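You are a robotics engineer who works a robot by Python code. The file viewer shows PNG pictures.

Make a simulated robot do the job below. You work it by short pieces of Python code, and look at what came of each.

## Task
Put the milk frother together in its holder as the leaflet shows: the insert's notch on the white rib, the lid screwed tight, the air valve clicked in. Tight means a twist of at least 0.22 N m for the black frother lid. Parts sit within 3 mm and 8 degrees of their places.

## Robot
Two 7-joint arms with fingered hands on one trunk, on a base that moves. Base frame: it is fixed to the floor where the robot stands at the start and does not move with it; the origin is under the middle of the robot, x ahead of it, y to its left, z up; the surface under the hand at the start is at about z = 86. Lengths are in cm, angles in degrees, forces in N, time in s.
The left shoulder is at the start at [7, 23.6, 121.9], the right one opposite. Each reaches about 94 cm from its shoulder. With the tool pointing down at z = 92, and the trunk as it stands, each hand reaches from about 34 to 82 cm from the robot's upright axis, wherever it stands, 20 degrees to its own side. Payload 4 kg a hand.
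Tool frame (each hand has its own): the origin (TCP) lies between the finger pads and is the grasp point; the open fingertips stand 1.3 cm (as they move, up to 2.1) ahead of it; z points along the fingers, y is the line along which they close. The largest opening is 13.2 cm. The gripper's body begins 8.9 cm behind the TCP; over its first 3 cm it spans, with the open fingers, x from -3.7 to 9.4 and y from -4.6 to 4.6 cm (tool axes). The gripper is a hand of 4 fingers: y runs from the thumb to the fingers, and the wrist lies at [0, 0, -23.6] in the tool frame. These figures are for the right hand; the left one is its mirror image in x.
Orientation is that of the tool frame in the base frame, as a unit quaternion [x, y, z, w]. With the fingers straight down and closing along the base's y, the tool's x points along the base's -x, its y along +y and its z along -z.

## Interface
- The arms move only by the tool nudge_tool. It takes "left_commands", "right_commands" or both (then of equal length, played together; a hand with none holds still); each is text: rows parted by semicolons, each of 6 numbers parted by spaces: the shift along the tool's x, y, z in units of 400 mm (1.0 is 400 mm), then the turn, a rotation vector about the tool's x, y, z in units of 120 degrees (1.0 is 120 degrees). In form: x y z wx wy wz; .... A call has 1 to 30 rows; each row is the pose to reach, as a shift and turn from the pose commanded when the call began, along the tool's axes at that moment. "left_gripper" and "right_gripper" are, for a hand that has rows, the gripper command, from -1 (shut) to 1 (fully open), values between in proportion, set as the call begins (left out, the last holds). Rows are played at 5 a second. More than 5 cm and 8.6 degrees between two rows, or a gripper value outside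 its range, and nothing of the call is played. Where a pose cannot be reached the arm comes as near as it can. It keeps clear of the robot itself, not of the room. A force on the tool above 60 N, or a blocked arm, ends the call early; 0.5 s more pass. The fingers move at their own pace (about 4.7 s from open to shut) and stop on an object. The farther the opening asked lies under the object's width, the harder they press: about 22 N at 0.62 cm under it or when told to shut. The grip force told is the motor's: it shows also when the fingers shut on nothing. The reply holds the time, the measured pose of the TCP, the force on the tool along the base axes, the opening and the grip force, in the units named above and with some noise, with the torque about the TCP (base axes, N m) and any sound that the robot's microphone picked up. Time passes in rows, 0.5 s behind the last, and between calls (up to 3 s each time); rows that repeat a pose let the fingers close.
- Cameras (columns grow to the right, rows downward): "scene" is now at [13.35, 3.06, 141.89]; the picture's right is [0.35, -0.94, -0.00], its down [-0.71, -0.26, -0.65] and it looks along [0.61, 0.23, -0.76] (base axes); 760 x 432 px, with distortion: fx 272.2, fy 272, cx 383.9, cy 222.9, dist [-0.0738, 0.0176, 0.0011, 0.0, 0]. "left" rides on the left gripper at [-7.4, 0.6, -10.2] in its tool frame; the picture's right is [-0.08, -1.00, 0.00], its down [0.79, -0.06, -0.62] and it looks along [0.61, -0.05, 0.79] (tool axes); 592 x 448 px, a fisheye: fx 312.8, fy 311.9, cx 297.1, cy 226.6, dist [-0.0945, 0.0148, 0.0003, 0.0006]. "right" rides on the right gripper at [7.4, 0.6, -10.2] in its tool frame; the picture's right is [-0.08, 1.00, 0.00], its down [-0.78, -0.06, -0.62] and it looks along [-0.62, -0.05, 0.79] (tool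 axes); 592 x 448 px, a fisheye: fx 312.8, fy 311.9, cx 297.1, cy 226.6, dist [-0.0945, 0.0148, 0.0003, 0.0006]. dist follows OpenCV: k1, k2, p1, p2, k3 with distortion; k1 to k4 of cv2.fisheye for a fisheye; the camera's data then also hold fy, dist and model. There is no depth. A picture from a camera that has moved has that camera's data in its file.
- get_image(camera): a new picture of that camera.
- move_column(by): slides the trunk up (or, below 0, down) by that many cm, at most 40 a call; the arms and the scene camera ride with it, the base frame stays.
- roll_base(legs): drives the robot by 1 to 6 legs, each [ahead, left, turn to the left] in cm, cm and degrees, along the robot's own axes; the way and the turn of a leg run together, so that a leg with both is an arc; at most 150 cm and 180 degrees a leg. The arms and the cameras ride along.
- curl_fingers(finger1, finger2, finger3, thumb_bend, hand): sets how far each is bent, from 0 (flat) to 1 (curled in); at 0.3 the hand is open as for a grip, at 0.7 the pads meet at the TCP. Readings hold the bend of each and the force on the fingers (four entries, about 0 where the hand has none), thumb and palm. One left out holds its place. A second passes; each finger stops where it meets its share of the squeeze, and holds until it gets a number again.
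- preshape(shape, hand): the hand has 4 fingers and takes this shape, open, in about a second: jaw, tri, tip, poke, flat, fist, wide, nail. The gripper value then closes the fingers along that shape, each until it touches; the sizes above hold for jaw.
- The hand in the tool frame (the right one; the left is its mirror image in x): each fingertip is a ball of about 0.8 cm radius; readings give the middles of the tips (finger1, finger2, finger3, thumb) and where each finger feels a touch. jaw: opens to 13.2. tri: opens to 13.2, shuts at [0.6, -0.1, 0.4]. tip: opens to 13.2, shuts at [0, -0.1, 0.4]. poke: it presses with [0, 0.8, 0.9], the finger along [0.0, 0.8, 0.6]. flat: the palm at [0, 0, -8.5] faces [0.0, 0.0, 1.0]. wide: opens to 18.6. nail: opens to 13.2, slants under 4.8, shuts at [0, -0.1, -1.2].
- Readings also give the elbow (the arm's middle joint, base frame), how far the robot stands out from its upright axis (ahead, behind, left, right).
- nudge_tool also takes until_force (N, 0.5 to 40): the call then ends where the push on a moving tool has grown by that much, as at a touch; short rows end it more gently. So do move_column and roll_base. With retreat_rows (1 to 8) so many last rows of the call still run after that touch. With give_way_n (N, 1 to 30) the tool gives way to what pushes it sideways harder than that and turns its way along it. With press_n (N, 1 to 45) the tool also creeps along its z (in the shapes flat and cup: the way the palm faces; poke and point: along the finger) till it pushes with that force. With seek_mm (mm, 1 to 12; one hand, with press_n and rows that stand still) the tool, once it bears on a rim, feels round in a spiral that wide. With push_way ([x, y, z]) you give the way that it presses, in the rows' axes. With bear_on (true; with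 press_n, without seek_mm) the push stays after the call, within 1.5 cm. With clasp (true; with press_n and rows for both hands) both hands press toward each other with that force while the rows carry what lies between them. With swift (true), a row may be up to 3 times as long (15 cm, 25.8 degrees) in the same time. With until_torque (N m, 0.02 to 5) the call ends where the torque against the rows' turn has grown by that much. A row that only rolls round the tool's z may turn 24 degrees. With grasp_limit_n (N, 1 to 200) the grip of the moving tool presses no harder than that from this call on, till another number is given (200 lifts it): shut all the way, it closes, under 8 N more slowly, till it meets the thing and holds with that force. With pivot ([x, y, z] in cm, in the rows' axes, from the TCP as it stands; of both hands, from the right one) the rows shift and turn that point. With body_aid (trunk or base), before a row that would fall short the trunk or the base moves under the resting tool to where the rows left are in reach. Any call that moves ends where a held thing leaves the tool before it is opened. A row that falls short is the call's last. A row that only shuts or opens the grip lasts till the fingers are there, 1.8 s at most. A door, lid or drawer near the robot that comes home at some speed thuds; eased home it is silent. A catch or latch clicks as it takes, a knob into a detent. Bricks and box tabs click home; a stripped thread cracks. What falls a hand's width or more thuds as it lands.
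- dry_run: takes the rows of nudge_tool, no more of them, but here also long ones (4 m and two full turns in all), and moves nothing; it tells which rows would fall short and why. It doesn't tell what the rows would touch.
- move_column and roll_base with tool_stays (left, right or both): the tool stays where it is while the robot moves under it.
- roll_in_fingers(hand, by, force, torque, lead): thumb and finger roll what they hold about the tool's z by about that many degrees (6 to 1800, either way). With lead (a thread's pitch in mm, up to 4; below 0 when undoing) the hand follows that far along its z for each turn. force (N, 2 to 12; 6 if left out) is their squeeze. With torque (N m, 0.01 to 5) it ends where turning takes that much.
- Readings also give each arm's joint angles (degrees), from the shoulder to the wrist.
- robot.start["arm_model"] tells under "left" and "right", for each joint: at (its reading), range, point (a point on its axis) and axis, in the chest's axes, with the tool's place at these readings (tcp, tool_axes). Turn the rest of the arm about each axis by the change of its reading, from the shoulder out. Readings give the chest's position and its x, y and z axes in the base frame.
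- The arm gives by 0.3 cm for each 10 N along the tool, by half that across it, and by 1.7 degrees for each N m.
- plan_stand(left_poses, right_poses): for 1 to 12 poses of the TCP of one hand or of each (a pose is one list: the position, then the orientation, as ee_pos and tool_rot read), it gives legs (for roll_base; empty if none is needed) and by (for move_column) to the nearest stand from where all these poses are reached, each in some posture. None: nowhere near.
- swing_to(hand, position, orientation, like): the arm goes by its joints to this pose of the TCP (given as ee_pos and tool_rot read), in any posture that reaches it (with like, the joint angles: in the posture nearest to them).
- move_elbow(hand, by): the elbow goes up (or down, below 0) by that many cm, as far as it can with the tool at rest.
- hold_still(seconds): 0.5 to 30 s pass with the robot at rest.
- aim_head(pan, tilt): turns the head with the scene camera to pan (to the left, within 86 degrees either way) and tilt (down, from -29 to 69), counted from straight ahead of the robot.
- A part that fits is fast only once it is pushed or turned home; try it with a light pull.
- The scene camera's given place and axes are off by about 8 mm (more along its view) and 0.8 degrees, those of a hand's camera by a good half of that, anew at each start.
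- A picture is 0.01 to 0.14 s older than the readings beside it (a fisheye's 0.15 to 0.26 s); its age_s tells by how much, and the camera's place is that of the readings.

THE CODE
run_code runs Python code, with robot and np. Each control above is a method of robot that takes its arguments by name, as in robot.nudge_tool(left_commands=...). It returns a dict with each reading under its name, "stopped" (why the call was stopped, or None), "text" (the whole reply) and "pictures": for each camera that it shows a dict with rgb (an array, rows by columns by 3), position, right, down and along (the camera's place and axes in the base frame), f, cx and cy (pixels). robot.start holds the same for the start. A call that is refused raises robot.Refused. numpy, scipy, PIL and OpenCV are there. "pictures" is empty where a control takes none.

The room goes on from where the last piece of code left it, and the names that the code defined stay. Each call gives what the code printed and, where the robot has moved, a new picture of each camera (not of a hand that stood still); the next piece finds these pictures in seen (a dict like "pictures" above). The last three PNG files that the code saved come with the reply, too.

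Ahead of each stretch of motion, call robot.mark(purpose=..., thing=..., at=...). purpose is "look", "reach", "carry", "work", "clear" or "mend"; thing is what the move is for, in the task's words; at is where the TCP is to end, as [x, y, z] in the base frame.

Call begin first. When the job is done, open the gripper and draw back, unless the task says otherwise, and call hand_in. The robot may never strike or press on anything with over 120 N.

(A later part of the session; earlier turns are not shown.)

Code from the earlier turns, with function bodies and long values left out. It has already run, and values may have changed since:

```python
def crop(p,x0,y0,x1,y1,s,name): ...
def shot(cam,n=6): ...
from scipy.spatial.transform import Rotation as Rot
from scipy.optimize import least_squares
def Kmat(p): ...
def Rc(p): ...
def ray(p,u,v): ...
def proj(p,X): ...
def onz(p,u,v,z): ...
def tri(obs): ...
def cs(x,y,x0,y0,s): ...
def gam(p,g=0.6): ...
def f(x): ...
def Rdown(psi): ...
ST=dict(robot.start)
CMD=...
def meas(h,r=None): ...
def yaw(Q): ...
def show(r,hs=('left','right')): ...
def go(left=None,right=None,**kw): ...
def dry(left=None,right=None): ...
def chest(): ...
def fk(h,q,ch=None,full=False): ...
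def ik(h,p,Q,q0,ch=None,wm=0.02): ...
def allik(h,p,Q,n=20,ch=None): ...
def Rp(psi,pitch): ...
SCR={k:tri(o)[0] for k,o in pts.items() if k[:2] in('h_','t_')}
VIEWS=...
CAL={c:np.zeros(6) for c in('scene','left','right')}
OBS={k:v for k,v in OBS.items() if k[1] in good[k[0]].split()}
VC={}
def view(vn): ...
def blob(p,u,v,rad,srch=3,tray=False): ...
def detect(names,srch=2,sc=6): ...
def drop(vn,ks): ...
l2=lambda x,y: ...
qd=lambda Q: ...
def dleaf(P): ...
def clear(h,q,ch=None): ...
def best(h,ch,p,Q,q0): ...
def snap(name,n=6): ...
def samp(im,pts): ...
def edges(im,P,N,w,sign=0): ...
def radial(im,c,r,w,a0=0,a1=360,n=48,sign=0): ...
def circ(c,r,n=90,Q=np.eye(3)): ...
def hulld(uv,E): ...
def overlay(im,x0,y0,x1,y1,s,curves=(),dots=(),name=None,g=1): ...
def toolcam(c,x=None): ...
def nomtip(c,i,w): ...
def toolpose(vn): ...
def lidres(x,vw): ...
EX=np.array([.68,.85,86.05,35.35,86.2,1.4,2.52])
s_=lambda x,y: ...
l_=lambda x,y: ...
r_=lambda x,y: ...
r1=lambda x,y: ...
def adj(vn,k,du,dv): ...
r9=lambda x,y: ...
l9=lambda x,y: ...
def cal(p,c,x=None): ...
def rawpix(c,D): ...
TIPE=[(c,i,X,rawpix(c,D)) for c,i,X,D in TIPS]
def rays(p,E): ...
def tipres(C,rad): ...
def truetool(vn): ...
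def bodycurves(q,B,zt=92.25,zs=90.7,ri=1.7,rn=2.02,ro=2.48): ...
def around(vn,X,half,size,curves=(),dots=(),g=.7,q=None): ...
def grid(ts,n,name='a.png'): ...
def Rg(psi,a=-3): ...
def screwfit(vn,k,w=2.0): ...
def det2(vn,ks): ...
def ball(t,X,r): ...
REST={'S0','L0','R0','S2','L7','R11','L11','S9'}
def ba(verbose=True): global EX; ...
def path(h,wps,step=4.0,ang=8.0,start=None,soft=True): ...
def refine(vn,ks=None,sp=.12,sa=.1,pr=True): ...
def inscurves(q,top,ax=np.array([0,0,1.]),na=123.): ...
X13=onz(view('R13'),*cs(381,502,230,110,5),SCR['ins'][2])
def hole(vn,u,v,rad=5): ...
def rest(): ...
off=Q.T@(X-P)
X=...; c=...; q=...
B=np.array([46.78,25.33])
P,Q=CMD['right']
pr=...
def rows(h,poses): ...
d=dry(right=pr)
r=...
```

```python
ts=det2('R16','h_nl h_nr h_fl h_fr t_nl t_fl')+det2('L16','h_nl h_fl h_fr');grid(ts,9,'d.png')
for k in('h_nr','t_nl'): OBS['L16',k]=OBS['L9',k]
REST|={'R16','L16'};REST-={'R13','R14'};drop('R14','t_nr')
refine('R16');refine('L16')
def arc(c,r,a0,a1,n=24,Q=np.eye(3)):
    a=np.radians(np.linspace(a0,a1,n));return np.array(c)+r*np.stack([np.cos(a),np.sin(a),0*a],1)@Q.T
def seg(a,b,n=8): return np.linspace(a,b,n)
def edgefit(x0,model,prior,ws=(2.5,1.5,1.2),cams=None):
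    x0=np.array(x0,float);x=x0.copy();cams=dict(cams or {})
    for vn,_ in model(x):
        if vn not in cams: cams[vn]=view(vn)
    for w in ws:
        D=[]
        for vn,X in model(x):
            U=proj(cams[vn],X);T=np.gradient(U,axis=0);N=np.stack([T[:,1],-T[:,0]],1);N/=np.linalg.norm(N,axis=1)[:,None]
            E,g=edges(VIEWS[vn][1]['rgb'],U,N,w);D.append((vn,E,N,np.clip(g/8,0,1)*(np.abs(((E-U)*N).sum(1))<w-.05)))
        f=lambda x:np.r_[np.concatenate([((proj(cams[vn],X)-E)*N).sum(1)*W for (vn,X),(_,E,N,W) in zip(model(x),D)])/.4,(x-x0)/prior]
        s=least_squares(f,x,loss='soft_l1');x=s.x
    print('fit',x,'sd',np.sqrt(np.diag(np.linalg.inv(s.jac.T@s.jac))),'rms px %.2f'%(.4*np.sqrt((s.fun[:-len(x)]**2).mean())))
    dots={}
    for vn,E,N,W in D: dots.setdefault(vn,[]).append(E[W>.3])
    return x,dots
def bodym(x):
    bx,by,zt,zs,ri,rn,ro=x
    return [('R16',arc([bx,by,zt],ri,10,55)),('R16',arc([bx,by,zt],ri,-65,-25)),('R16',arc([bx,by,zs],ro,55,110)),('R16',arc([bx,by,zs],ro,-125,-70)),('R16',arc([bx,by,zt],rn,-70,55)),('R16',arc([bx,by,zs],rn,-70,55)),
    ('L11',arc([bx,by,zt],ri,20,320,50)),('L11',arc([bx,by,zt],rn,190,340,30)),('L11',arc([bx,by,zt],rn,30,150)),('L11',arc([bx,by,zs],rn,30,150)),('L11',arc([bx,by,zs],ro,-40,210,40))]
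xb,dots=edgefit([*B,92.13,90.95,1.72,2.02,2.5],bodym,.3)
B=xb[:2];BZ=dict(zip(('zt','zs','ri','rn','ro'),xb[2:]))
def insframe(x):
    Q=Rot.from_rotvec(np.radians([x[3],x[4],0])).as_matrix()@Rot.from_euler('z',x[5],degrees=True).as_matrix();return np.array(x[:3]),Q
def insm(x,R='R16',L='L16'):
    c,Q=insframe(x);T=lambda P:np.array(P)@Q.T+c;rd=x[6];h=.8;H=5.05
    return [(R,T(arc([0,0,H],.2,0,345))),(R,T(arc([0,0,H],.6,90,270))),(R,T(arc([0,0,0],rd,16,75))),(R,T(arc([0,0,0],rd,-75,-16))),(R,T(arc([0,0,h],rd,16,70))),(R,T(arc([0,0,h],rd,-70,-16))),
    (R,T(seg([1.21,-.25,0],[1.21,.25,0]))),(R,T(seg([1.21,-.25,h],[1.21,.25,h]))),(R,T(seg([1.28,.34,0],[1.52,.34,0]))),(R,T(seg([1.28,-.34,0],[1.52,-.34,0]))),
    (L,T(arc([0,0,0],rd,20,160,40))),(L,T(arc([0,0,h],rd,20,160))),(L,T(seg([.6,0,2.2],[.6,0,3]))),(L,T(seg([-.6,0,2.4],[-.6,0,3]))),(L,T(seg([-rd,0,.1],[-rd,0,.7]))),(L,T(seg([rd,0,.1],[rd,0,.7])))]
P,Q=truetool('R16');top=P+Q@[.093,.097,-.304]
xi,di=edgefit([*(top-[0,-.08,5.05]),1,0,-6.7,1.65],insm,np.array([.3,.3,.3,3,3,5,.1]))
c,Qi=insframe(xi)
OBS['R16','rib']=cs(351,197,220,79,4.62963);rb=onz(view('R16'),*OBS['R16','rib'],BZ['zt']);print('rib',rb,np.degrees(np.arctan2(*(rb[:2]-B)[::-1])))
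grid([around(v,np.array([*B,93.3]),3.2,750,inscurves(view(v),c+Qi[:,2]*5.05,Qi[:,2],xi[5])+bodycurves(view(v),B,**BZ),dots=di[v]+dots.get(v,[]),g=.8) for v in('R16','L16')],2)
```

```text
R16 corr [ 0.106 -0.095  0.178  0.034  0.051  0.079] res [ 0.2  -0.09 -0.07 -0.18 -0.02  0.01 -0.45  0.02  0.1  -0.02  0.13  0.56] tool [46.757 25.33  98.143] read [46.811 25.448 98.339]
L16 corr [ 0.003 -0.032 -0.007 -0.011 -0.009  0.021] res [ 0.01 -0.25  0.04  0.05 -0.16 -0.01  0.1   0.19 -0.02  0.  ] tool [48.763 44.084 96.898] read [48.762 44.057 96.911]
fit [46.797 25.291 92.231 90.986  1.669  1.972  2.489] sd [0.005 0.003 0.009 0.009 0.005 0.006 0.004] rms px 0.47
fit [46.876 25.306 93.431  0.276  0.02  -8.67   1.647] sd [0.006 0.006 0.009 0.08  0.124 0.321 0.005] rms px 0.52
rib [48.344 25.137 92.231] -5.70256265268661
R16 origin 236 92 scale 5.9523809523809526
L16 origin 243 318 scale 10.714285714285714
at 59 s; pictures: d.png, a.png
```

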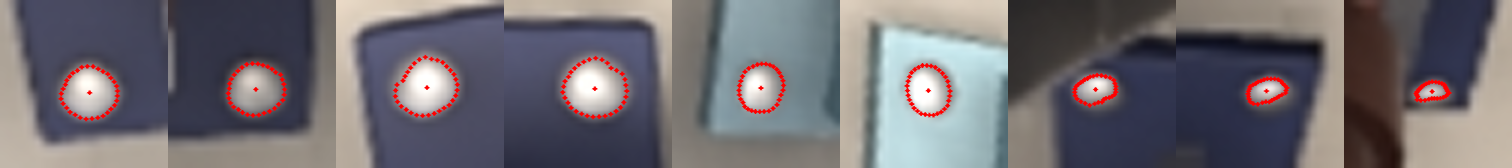

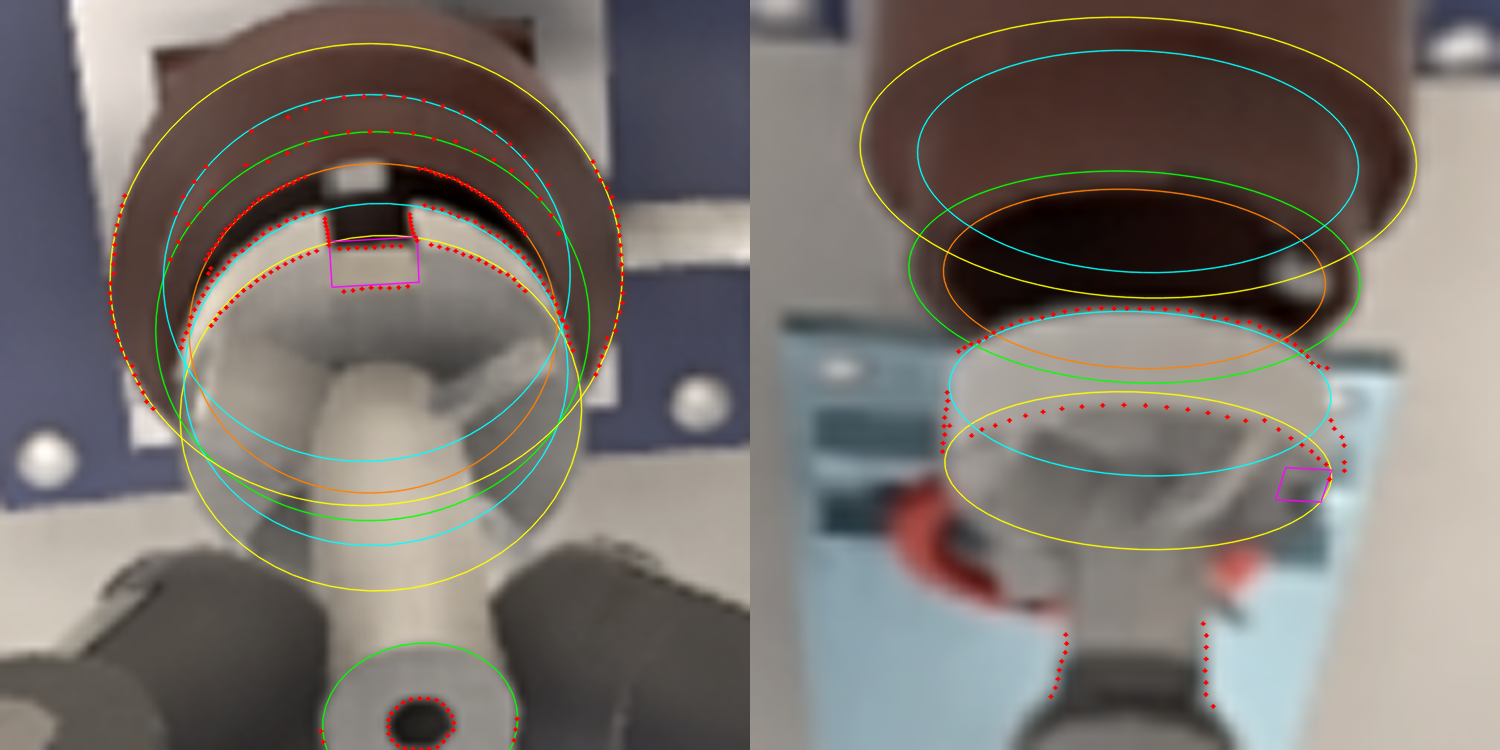

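```python
def insm(x,R='R16',L='L16'):
    c,Q=insframe(x);T=lambda P:np.array(P)@Q.T+c;rd,h,H,nd,nw=x[6:]
    return [(R,T(arc([0,0,H],.2,0,345))),(R,T(arc([0,0,H],.6,90,270))),(R,T(arc([0,0,0],rd,16,75))),(R,T(arc([0,0,0],rd,-75,-16))),(R,T(arc([0,0,h],rd,16,70))),(R,T(arc([0,0,h],rd,-70,-16))),
    (R,T(seg([nd,-.25,0],[nd,.25,0]))),(R,T(seg([nd,-.25,h],[nd,.25,h]))),(R,T(seg([1.28,nw,0],[1.52,nw,0]))),(R,T(seg([1.28,-nw,0],[1.52,-nw,0]))),
    (L,T(arc([0,0,0],rd,20,160,40))),(L,T(arc([0,0,h],rd,20,160))),(L,T(seg([.6,0,2.2],[.6,0,3]))),(L,T(seg([-.6,0,2.4],[-.6,0,3]))),(L,T(seg([-rd,0,.1],[-rd,0,.7]))),(L,T(seg([rd,0,.3],[rd,0,.9])))]
xi,di=edgefit([*xi[:6],1.64,.95,5.05,1.18,.34],insm,np.array([.3,.3,.3,3,3,5,.1,.1,.1,.1,.1]))
c,Qi=insframe(xi);print('notch centre',c+Qi@[1.45,0,0],'rib',rb,'B',B)
e=SCR['h_fl']-SCR['h_nl']+SCR['h_fr']-SCR['h_nr'];print(np.degrees(np.arctan2(e[1],e[0])),np.mean([SCR[k] for k in SCR if k[:2]=='h_'],0))
print('rib edges',[onz(view('R16'),*cs(x,y,236,92,5.95238),BZ['zt']) for x,y in((326,177),(388,173))])
```

```text
fit [46.877 25.311 93.411  0.299 -0.175 -8.913  1.653  0.966  5.043  1.239  0.345] sd [0.007 0.004 0.009 0.069 0.228 0.287 0.005 0.012 0.022 0.009 0.006] rms px 0.31
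notch centre [48.309 25.086 93.414] rib [48.344 25.137 92.231] B [46.797 25.291]
-6.731472804143645 [46.735 25.316 86.605]
rib edges [array([48.391, 25.396, 92.231]), array([48.315, 24.86 , 92.231])]
at 59 s; pictures: none, as the robot has not moved
```

```python
def about(pose,c,rv,shift):
    Rm=Rot.from_rotvec(np.radians(rv)).as_matrix();P,Q=pose;return np.array(c)+Rm@(P-c)+shift,Rm@Q
CMD['right']=(truetool('R16')[0],CMD['right'][1])
tg=about(CMD['right'],c,[0,0,2.6],[-.08,-.02,-.9])
r=go(right=path('right',[tg],step=1)+[tg])
def look(n,rk='h_nl h_nr h_fl h_fr',lk='h_nl h_fl h_fr'):
    R,L='R%d'%n,'L%d'%n;snap(R);snap(L);REST.update((R,L))
    for vn,ks in((R,rk),(L,lk)):
        prev=[v for v in VC if v[0]==vn[0]][-1];VC[vn]=VC[prev]*.7
    ts=det2(R,rk)+det2(L,lk);grid(ts,len(ts),'d.png');refine(R);refine(L);return R,L
R,L=look(17)
x0=xi.copy();x0[:3]+=truetool(R)[0]-truetool('R16')[0];x0[5]+=2.6
xi2,di=edgefit(x0,lambda x:insm(x,R,L),np.array([.3,.3,.3,1,1,5,.01,.01,.01,.01,.01]))
grid([around(v,np.array([*B,93]),3.2,750,dots=di[v],g=.8) for v in(R,L)],2)
```

```text
t 60.5 stopped: None
right pos [46.61 25.24 97.46] yaw 175.9 z [ 0.    -0.052 -0.999] F [0.8, -0.8, 0.1] T [0.01, 0.0, 0.0] w 0.83 g 6.6 
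   ff [0.0, 5.9, 0.0, 0.1, 5.9, 0.0] tips [[2.26, 7.84, 0.34], [-0.04, 1.22, 0.56], [-2.32, 7.89, 0.36], [-0.05, -1.26, 0.29]] J [114.0, -6.0, -129.4, 97.3, -48.9, 19.3, -74.7]
   left_touch : [[-1.84, 1.78, 0.48], [-0.02, 2.53, 0.51], [1.77, 1.79, 0.5], [0.02, -2.66, 0.31]]
   right_touch : [None, [0.14, 0.52, 0.48], None, [0.07, -0.56, 0.4]]
   right joints allow a turn about the tool's z of : [260.0, -110.0]
R17 corr [ 0.06  -0.095  0.256  0.001 -0.008  0.079] res [ 0.   -0.1   0.    0.11  0.09 -0.12 -0.1   0.11] tool [46.641 25.288 97.191] read [46.732 25.346 97.448]
L17 corr [ 0.006 -0.027  0.001 -0.007 -0.     0.044] res [ 0.06 -0.2  -0.    0.08 -0.06  0.09] tool [48.768 44.066 96.895] read [48.761 44.047 96.911]
fit [46.789 25.263 92.503  0.164 -0.23  -5.974  1.654  0.976  5.035  1.244  0.343] sd [0.006 0.004 0.008 0.067 0.164 0.289 0.004 0.01  0.013 0.007 0.005] rms px 0.31
R17 origin 232 93 scale 5.681818181818182
L17 origin 243 315 scale 10.714285714285714
at 61 s; pictures: scene, right, d.png, a.png
```

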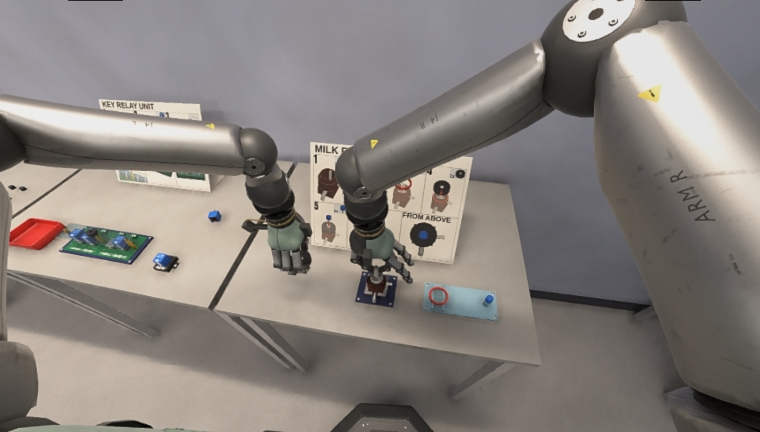

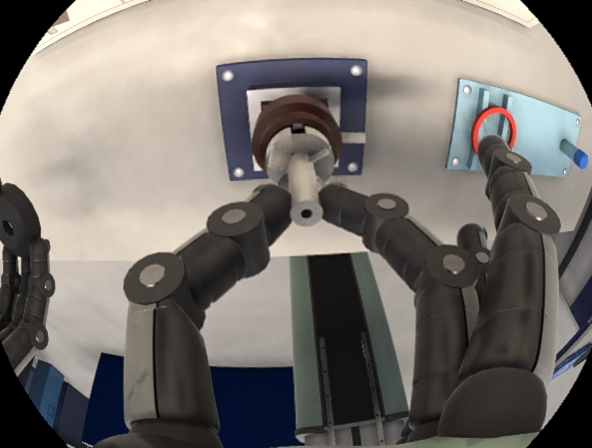

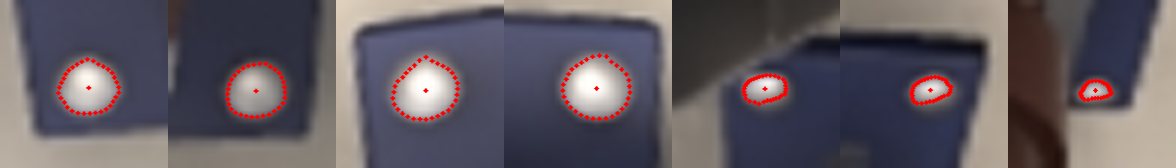

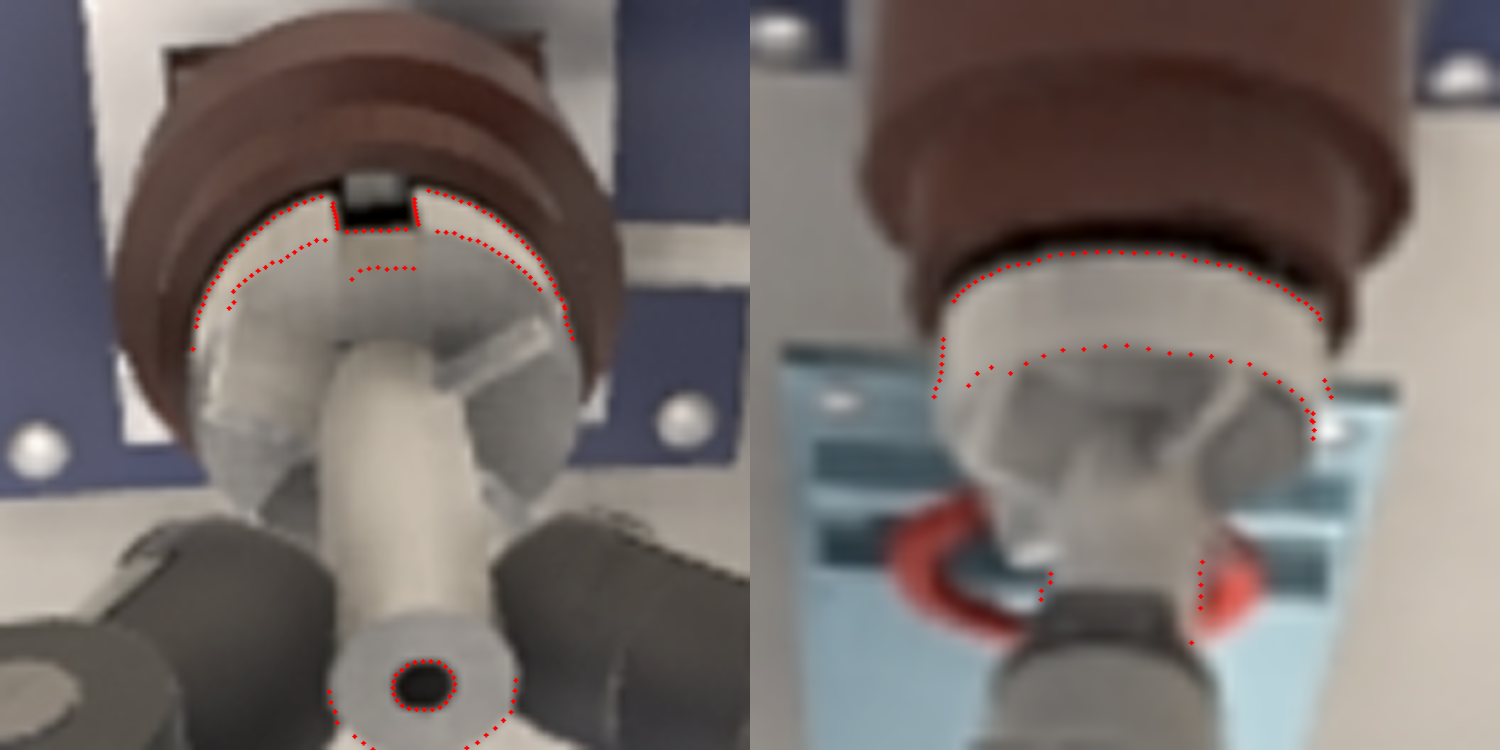

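```python
CMD['right']=(truetool('R17')[0],CMD['right'][1]);P,Q=CMD['right'];P17=(P.copy(),Q.copy());z17=ST['right_ee_pos'][2]
dz=np.cumsum([.12,.12,.12,.14,.2,.3,.4,.4,.4,.35,.25,.2,.15,.12,.12,.12,.12,.12])
r=go(right=[(P+[.01,.03,-d],Q) for d in dz],until_force=2.0);print(dz[-1],z17-r['right_ee_pos'][2])
R,L=look(18)
grid([around(v,np.array([*B,92.5]),3.5,750,g=.7) for v in(R,L)],2)
```

```text
t 64.9 stopped: stopped in row 18 (right hand): the force on the tool changed by as much as was asked; the commanded pose now lies on the row's line, as far along as the tool got
right pos [46.68 25.37 93.73] yaw 175.9 z [ 0.    -0.052 -0.999] F [0.6, 0.0, 0.9] T [-0.02, 0.01, 0.01] w 0.75 g 4.1 
   ff [0.0, 4.0, 0.1, 0.0, 4.1, 0.0] tips [[2.38, 8.38, 0.09], [-0.04, 1.22, 0.56], [-2.32, 8.37, 0.16], [-0.01, -1.3, 0.44]] J [107.6, -6.1, -128.9, 94.1, -51.3, 15.0, -77.1]
   left_touch : [[-1.91, 1.7, 0.49], [-0.03, 2.52, 0.47], [1.76, 1.83, 0.54], [-0.06, -2.59, 0.22]]
   right_touch : [None, [0.12, 0.57, 0.56], None, [0.12, -0.62, 0.39]]
   right joints allow a turn about the tool's z of : [260.0, -100.0]
   stopped in row 18 (right hand) : the force on the tool changed by as much as was asked; the commanded pose now lies on the row's line, as far along as the tool got
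3.7500000000000004 3.7299999999999898
R18 corr [ 0.039  0.004  0.147 -0.039 -0.008  0.055] res [ 0.5   0.07 -0.62  0.75  0.07 -0.28 -0.07 -0.1 ] tool [46.668 25.359 93.636] read [46.773 25.386 93.744]
L18 corr [ 0.011 -0.022  0.022 -0.007 -0.001  0.046] res [ 0.1  -0.18 -0.02  0.08 -0.08  0.08] tool [48.773 44.049 96.882] read [48.761 44.047 96.911]
R18 origin 217 105 scale 4.310344827586207
L18 origin 240 308 scale 9.868421052631579
at 65 s; pictures: scene, right, d.png, a.png
```

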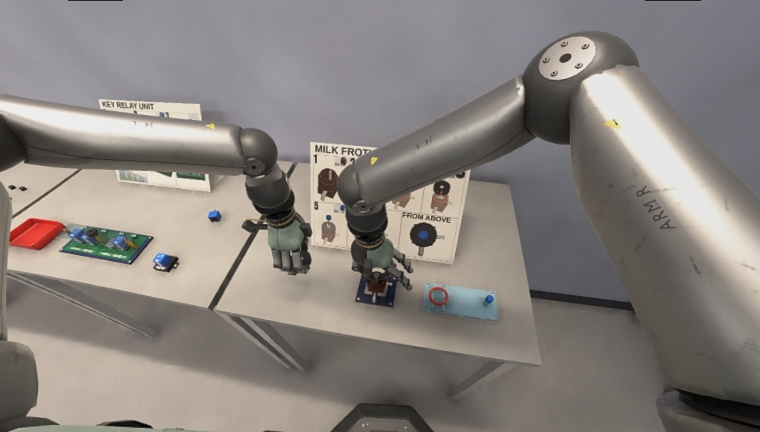

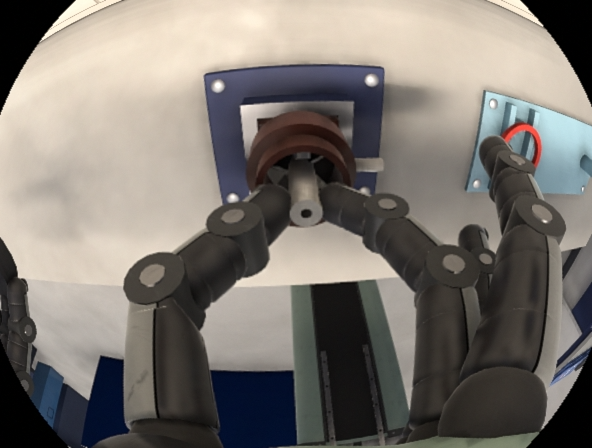

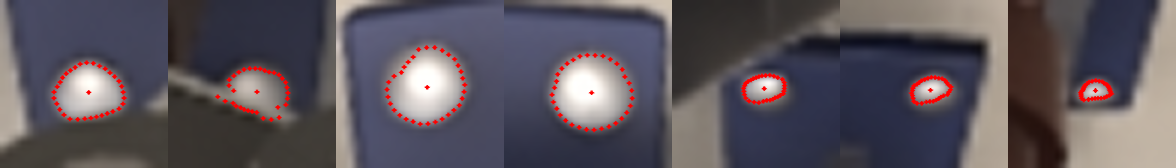

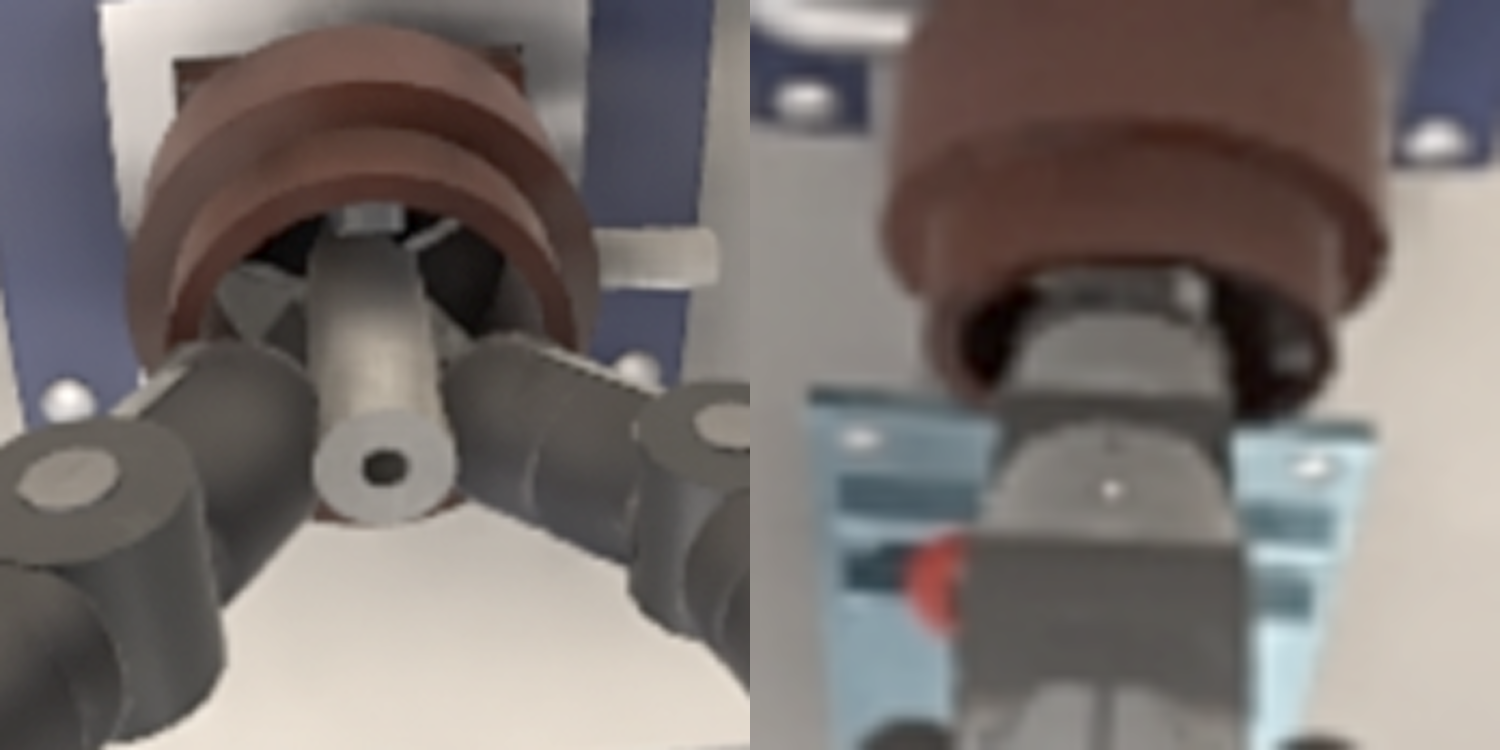

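```python
drop('R18','h_nr h_nl')
def ringcurves(q,x,Q=np.eye(3)):
    c=np.array(x[:3]);return [proj(q,circ(c+Q[:,2]*x[3]/2,x[4],Q=Q)),proj(q,circ(c+Q[:,2]*x[3]/2,x[5],Q=Q)),proj(q,circ(c-Q[:,2]*x[3]/2,x[4],Q=Q)),proj(q,circ(c-Q[:,2]*x[3]/2,x[5],Q=Q))]
def ringm(x,vs,Q=np.eye(3)):
    c=np.array(x[:3]);t=c+Q[:,2]*x[3]/2;b=c-Q[:,2]*x[3]/2;out=[]
    for vn,a in vs:
        out+=[(vn,arc(b,x[5],a-60,a+60,Q=Q)),(vn,arc(t,x[5],a+100,a+260,Q=Q)),(vn,arc(t,x[4],a-60,a+60,Q=Q)),(vn,arc(b,x[4],a+120,a+240,Q=Q))]
    return out
az=lambda vn,c:np.degrees(np.arctan2(*(view(vn)['position'][:2]-c[:2])[::-1]))
x0=np.array([44.89,9.2,87.45,.4,2.05,2.5]);vs=[(v,az(v,x0)) for v in('R9','R11','R15','L11')]
xr,dr=edgefit(x0,lambda x:ringm(x,vs),.3,ws=(3,2,1.5,1.2))
print('spout',tri([r1(1117,226),l_(498,212),(view('R18'),*cs(717,256,217,105,4.31034))]))
def floorm(x): return [('R0',arc([*B,x[0]],1.69,60,110)),('R1',arc([*B,x[0]],1.69,30,120)),('L1',arc([*B,x[0]],1.69,240,290))]
xf,_=edgefit([89],floorm,1)
q=view('R18');P,Q=truetool('R18');print('stem top',P+Q@[.093,.097,-.304])
grid([around(v,xr[:3],3.6,700,ringcurves(view(v),xr),g=1) for v in('R15','L11')],2)
for x,y in((299,33),(298,40),(415,125),(419,120),(338,2),(447,88),(443,95)): print(onz(view('R15'),x,y,xr[2]-xr[3]/2)-xr[:3])
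```

```text
fit [44.82   9.226 87.472  0.396  2.019  2.479] sd [0.004 0.002 0.012 0.015 0.003 0.003] rms px 0.45
spout (array([46.351, 21.283, 90.147]), [array([0.1, 0. ]), array([-0.1,  0.1]), array([ 0.3, -0.2])])
fit [89.122] sd [0.015] rms px 0.09
stem top [46.754 25.272 93.945]
R15 origin 303 -18 scale 4.320987654320987
L11 origin 247 343 scale 14.0
[-3.802 -0.744 -0.198]
[-3.677 -1.057 -0.198]
[ 3.123 -1.67  -0.198]
[ 3.143 -1.331 -0.198]
[-3.155  1.439 -0.198]
[ 3.402  0.995 -0.198]
[ 3.44   0.547 -0.198]
at 65 s; pictures: a.png
```

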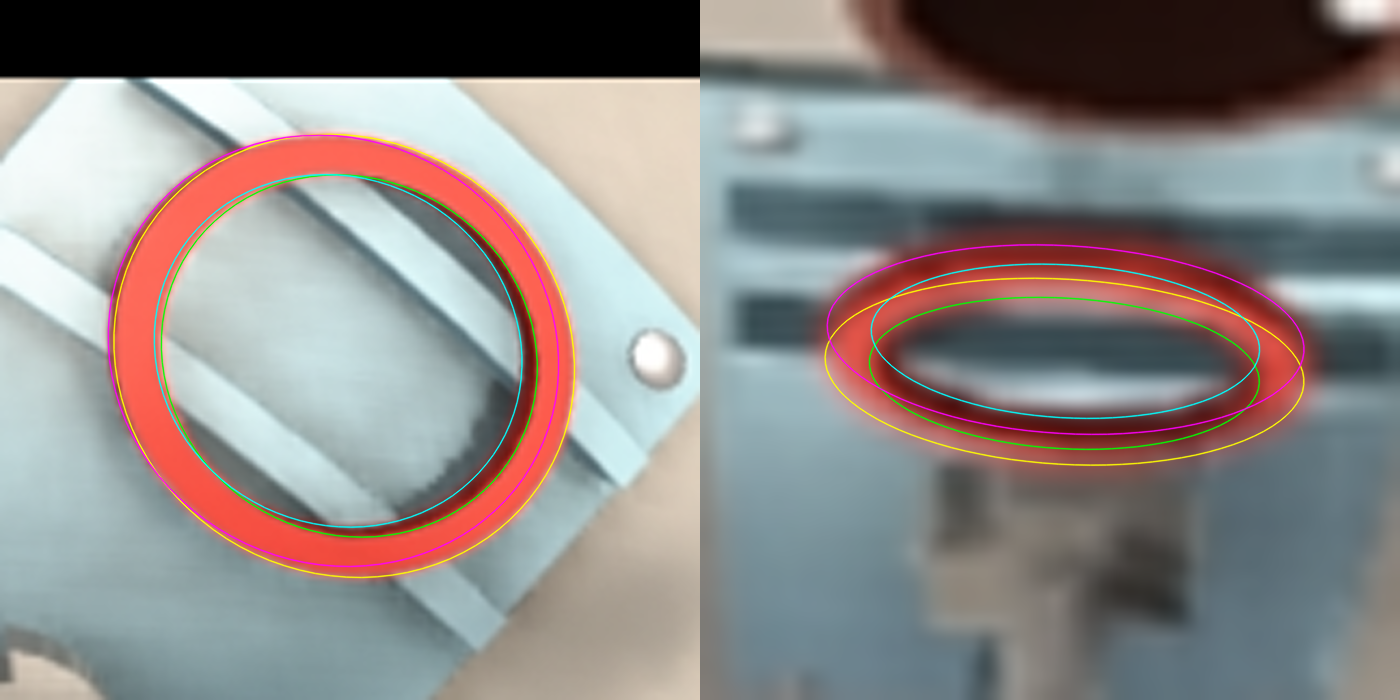

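```python
CMD['right']=(truetool('R18')[0],P17[1]);P,Q=CMD['right']
robot.mark(purpose="clear",thing="insert",at=list(P+[0,0,3]))
r=go(right=[(P,Q),(P,Q),(P+[0,0,.3],Q),(P+[0,0,1.3],Q),(P+[0,-.1,2.8],Q)],right_gripper=0.0,grasp_limit_n=6)
robot.mark(purpose="reach",thing="red ring",at=[44.8,9.2,87.9])
pr=path('right',[([46.4,23.5,97.6],Rg(175,-2.5)),([45.6,16,97.3],Rg(174,-2)),([44.9,10.3,93.5],Rg(173.3,-1.5)),([44.82,9.23,89.6],Rg(173.3,-1.5))],step=3)
r=go(right=pr+[pr[-1]])
R,L=look(19,'t_nl t_fl h_fr t_fr')
grid([around(v,xr[:3],5.5,750,ringcurves(view(v),xr),g=.8) for v in(R,L)],2)
```

```text
t 68.1 stopped: None
right pos [46.67 25.1  96.49] yaw 175.9 z [ 0.    -0.052 -0.999] F [0.8, 0.2, 0.0] T [0.02, -0.03, -0.01] w 6.59 g 0.0 
   ff [0.0, 0.0, 0.0, 0.0, 0.0, 0.1] tips [[2.24, 10.1, -1.01], [0.03, 4.1, 0.51], [-2.2, 10.11, -0.95], [0.11, -4.39, 0.33]] J [110.7, -4.6, -126.9, 96.4, -52.8, 16.9, -76.7]
   left_touch : [[-1.9, 1.72, 0.5], [0.03, 2.5, 0.46], [1.77, 1.79, 0.52], [-0.01, -2.6, 0.36]]
   right joints allow a turn about the tool's z of : [260.0, -110.0]
t 71.3 stopped: None
right pos [44.84  9.09 89.67] yaw 173.5 z [-0.003 -0.024 -1.   ] F [-0.2, 0.9, -0.6] T [0.0, -0.03, 0.0] w 6.59 g 0.0 
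   ff [0.0, 0.0, 0.1, 0.0, 0.0, 0.1] tips [[2.24, 10.1, -1.01], [0.03, 4.1, 0.51], [-2.2, 10.11, -0.95], [0.11, -4.39, 0.33]] J [98.6, 23.5, -126.2, 109.3, -57.9, -3.0, -91.1]
   left_touch : [[-1.86, 1.66, 0.53], [0.02, 2.53, 0.53], [1.86, 1.86, 0.48], [-0.06, -2.6, 0.28]]
   right joints allow a turn about the tool's z of : [270.0, -90.0]
R19 corr [ 0.156 -0.005  0.143  0.025 -0.007  0.025] res [ 0.04 -0.17  0.04  0.55 -0.12 -0.13  0.01 -0.02] tool [44.798  9.145 89.535] read [44.906  9.284 89.651]
L19 corr [ 0.062 -0.153  0.061  0.035  0.025  0.022] res [ 0.09 -0.15 -0.07  0.08  0.01  0.01] tool [48.793 44.042 96.903] read [48.723 43.955 97.05 ]
R19 origin 173 55 scale 2.9296875
L19 origin 234 330 scale 9.868421052631579
at 71 s; pictures: scene, right, d.png, a.png
```

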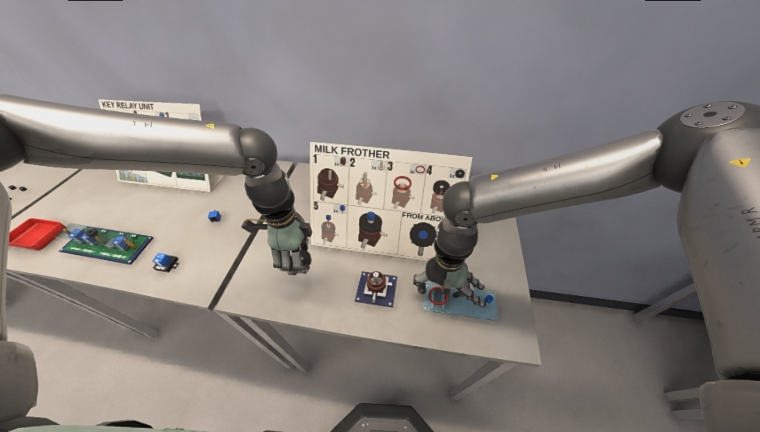

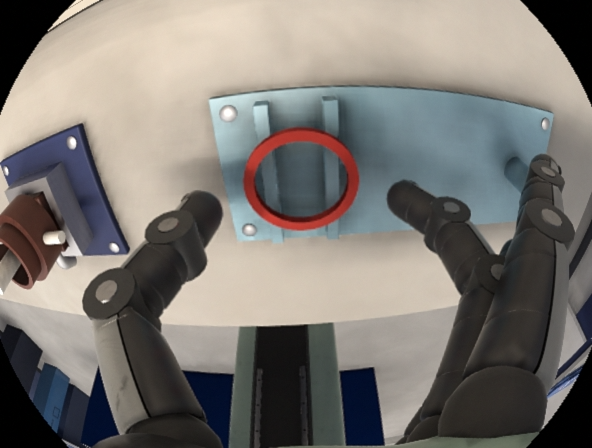

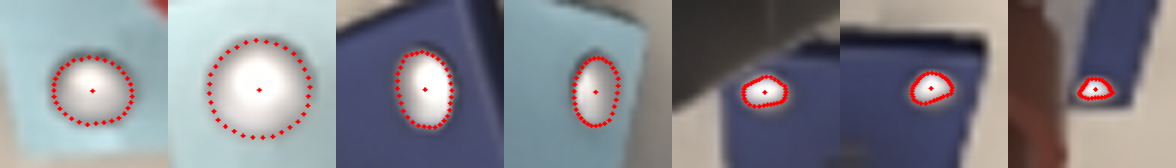

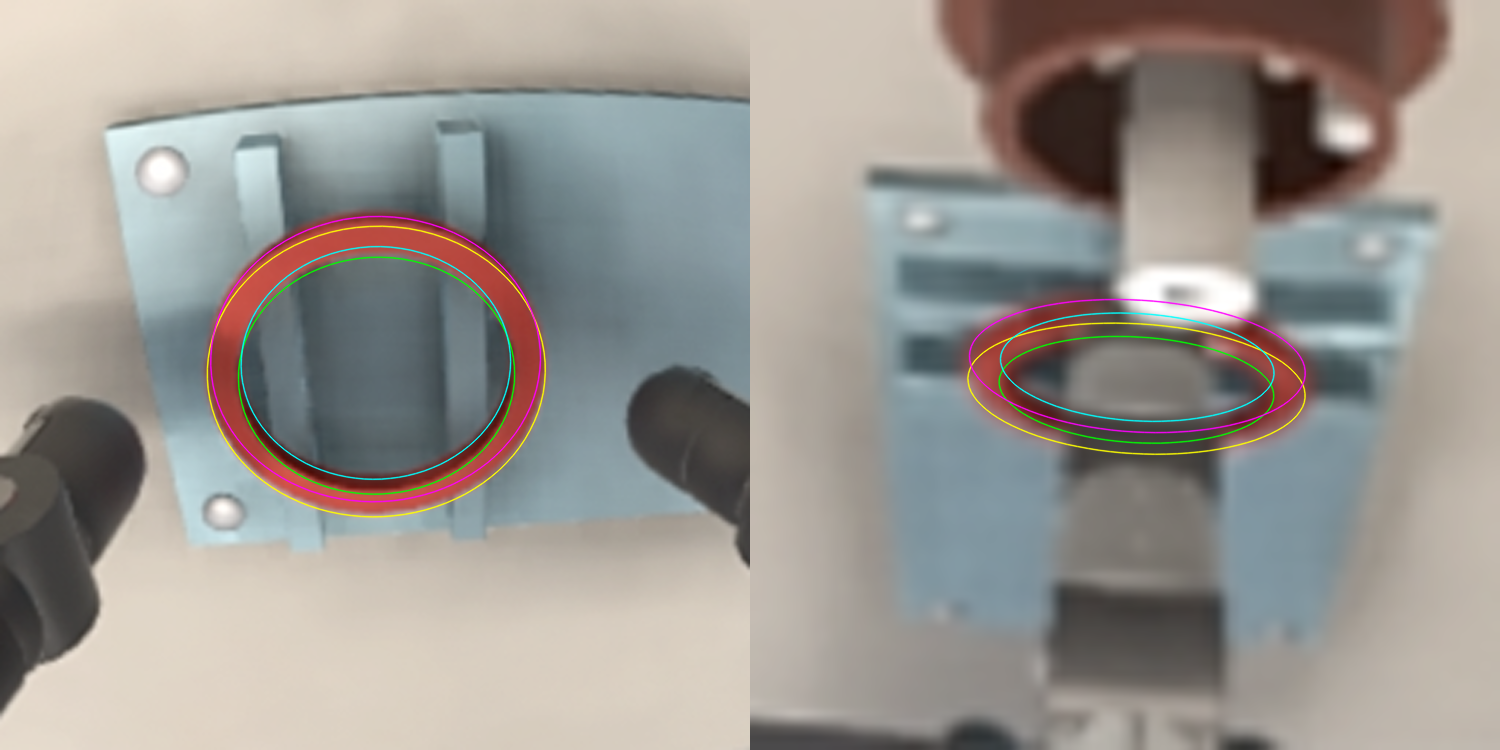

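```python
for i,c,rr_,a0,a1 in((1,(405,198),18,140,280),(3,(204,209),18,-100,30)):
    p=VIEWS['R19'][1];E,g=radial(p['rgb'],c,rr_,4,a0,a1,14,1);X=nomtip('right',i,6.59);X[2]=.5 if i==1 else .33
    TIPE.append(('right',i,X,E))
for i,c,rr_,a0,a1 in((1,(348,201),18,130,270),(3,(260,207),20,-70,40)):
    p=VIEWS['R13'][1];E,g=radial(p['rgb'],c,rr_,4,a0,a1,14,1);X=nomtip('right',i,1.95);X[2]=.53 if i==1 else .3
    TIPE.append(('right',i,X,E))
REST=set();old={k:v.copy() for k,v in SCR.items()};OBS.pop(('R16','rib'),None)
ba(False);print({k:(SCR[k]-old[k]).round(2) for k in SCR})
for t,e in list(zip(TIPE,tipres(CAL,EX[:2])))[-10:]: print(t[:2],e.round(2))
vs=[(v,az(v,xr)) for v in('R9','R11','R15','L11','R19')]
xr,dr=edgefit(xr,lambda x:ringm(x,vs),.3,ws=(3,2,1.5,1.2))
xb,dots=edgefit(xb,bodym,.3);B=xb[:2];BZ=dict(zip(('zt','zs','ri','rn','ro'),xb[2:]))
print(truetool('R19'))
print('stem top',onz(view('L19'),*cs(1185-750,294,234,330,9.868),94),onz(view('L19'),*cs(1185-750,294,234,330,9.868),94.2))
```

```text
cost 58.07105999676337
scene [ 0.669  0.401  0.454  0.203  0.314  0.264 -0.008 -0.129 -0.064  0.013] +- [0.25 0.27 0.2  0.24 0.2  0.14 0.19 0.48 0.48 0.09]
left [-0.051  0.271  0.601 -0.397  0.36   0.387 -0.046  0.097  0.073 -0.048] +- [0.06 0.05 0.09 0.13 0.14 0.1  0.15 0.47 0.46 0.09]
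right [-0.257  0.127  0.935 -0.053 -0.174 -0.379 -0.03   0.106  0.266 -0.096] +- [0.04 0.05 0.08 0.13 0.14 0.1  0.16 0.46 0.46 0.09]
EX [ 0.767  0.93  86.095 35.398 86.144  1.356  2.553] [0.039 0.046 0.084 0.091 0.23  0.111 0.023]
{'h_nl': array([0.04, 0.02, 0.1 ]), 'h_nr': array([0.05, 0.03, 0.09]), 'h_fr': array([0.04, 0.03, 0.09]), 'h_fl': array([0.03, 0.03, 0.1 ]), 't_nl': array([0.06, 0.05, 0.08]), 't_fl': array([0.06, 0.05, 0.07]), 't_fr': array([0.06, 0.07, 0.08]), 't_nr': array([0.06, 0.07, 0.08]), 'ins': array([0.06, 0.06, 0.08]), 'rib': array([0.04, 0.03, 0.08])}
('right', 0) [ 0.    0.01 -0.   -0.    0.02  0.02  0.02  0.02  0.02  0.02  0.02  0.02  0.03 -0.  ]
('right', 1) [0.03 0.03 0.02 0.02 0.04 0.03 0.03 0.03 0.03 0.03 0.01 0.02 0.01 0.01]
('right', 2) [0.03 0.02 0.02 0.02 0.02 0.02 0.02 0.03 0.02 0.02 0.02 0.02 0.02 0.02]
('right', 3) [-0.03 -0.04 -0.04 -0.02 -0.03 -0.01 -0.01 -0.    0.02  0.02  0.03  0.03  0.03  0.05]
('right', 1) [ 0.01  0.01  0.01  0.01  0.    0.01  0.01  0.01 -0.    0.    0.    0.01 -0.01  0.  ]
('right', 3) [0.04 0.04 0.04 0.06 0.05 0.04 0.06 0.07 0.07 0.06 0.06 0.06 0.04 0.04]
('right', 1) [-0.01  0.01  0.01  0.01  0.02  0.02  0.02  0.02  0.02  0.02  0.02  0.01  0.03  0.03]
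('right', 3) [-0.01 -0.01 -0.01 -0.01 -0.    0.    0.01  0.01  0.02  0.02  0.02  0.02  0.02  0.02]
('right', 1) [ 0.05  0.04  0.03  0.03  0.03  0.02  0.01  0.   -0.01 -0.03 -0.04 -0.05 -0.04 -0.03]
('right', 3) [0.01 0.01 0.01 0.02 0.03 0.04 0.05 0.04 0.05 0.04 0.04 0.03 0.02 0.  ]
fit [44.902  9.276 87.481  0.407  2.026  2.487] sd [0.002 0.002 0.004 0.012 0.002 0.003] rms px 0.40
fit [46.836 25.325 92.313 91.072  1.66   1.962  2.481] sd [0.005 0.003 0.009 0.009 0.005 0.006 0.004] rms px 0.47
(array([44.861,  9.233, 89.644]), array([[ 0.994, -0.114, -0.003],
       [-0.114, -0.993, -0.022],
       [-0.   ,  0.023, -1.   ]]))
stem top [46.806 25.221 94.   ] [46.837 25.621 94.2  ]
at 71 s; pictures: none, as the robot has not moved
```

```python
CMD['right']=(truetool('R19')[0],CMD['right'][1]);Q=CMD['right'][1];tgt=xr[:3]-Q@[0,0,.42]
pr=path('right',[(tgt,Q)],step=1);r=go(right=pr+[pr[-1]],right_gripper=-0.13)
R,L=look(20,'t_nl t_fl h_fr t_fr');P,Q=truetool(R);off=Q.T@(xr[:3]-P);print(off)
if abs(off[0])<.13 and abs(off[2]-.42)<.1:
    r=go(right=[CMD['right']]*2,right_gripper=-1,grasp_limit_n=5)
    R,L=look(21,'t_nl t_fl h_fr t_fr')
grid([around(v,xr[:3],4.5,750,ringcurves(view(v),xr),g=.8) for v in(R,L)],2)
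```

```text
t 72.8 stopped: None
right pos [44.98  9.25 87.91] yaw 173.5 z [-0.001 -0.024 -1.   ] F [-0.3, -1.1, -0.1] T [-0.01, 0.01, 0.06] w 5.73 g 0.1 
   ff [0.1, 0.0, 0.0, 0.0, 0.0, 0.1] tips [[2.21, 10.02, -1.02], [-0.03, 3.57, 0.54], [-2.34, 9.75, -0.76], [-0.01, -3.75, 0.38]] J [94.7, 24.1, -124.3, 107.3, -59.1, -5.4, -93.1]
   left_mean force : [-0.1, 0.05, 0.01]
   left_touch : [[-1.91, 1.75, 0.44], [-0.01, 2.5, 0.46], [1.83, 1.84, 0.54], [0.0, -2.53, 0.37]]
   right_mean force : [-0.37, -0.18, 0.01]
   right joints allow a turn about the tool's z of : [270.0, -80.0]
R20 corr [-0.042  0.153  0.034 -0.029 -0.099  0.037] res [ 0.07  0.04  0.    0.18 -0.12 -0.3  -0.08 -0.02] tool [44.927  9.263 87.86 ] read [45.059  9.174 87.791]
L20 corr [ 0.083 -0.069  0.057  0.024  0.016  0.013] res [ 0.1  -0.03  0.   -0.   -0.08  0.  ] tool [48.814 43.985 96.971] read [48.726 43.964 97.061]
[-0.026 -0.019  0.378]
t 74.3 stopped: None
right pos [45.    9.3  87.92] yaw 173.5 z [-0.001 -0.024 -1.   ] F [-0.5, 0.5, -0.2] T [0.01, 0.0, -0.03] w 4.56 g 4.9 
   ff [0.0, 3.8, 0.0, 0.0, 5.2, 0.1] tips [[2.29, 9.15, -0.35], [-0.06, 3.01, 0.59], [-2.32, 9.24, -0.18], [-0.05, -3.42, 0.4]] J [94.7, 24.1, -124.2, 107.3, -59.1, -5.4, -93.1]
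   left_mean force : [0.12, 0.25, -0.15]
   left_touch : [[-1.94, 1.63, 0.46], [-0.01, 2.47, 0.51], [1.78, 1.83, 0.52], [-0.02, -2.64, 0.36]]
   right_mean force : [-0.08, 0.52, 0.01]
   right_touch : [None, [-0.05, 2.46, 0.44], None, [-0.16, -2.94, 0.76]]
   right joints allow a turn about the tool's z of : [270.0, -80.0]
R21 corr [-0.034  0.157  0.039 -0.031 -0.094  0.044] res [ 0.    0.04  0.05  0.23 -0.12 -0.3  -0.05 -0.04] tool [44.94   9.313 87.869] read [45.081  9.232 87.801]
L21 corr [ 0.073 -0.097  0.034  0.021  0.032  0.007] res [ 0.07 -0.1  -0.08  0.03  0.05  0.04] tool [48.805 44.03  96.962] read [48.724 43.973 97.051]
R21 origin 186 88 scale 3.1779661016949152
L21 origin 241 336 scale 12.096774193548388
at 74 s; pictures: scene, right, d.png, a.png
```

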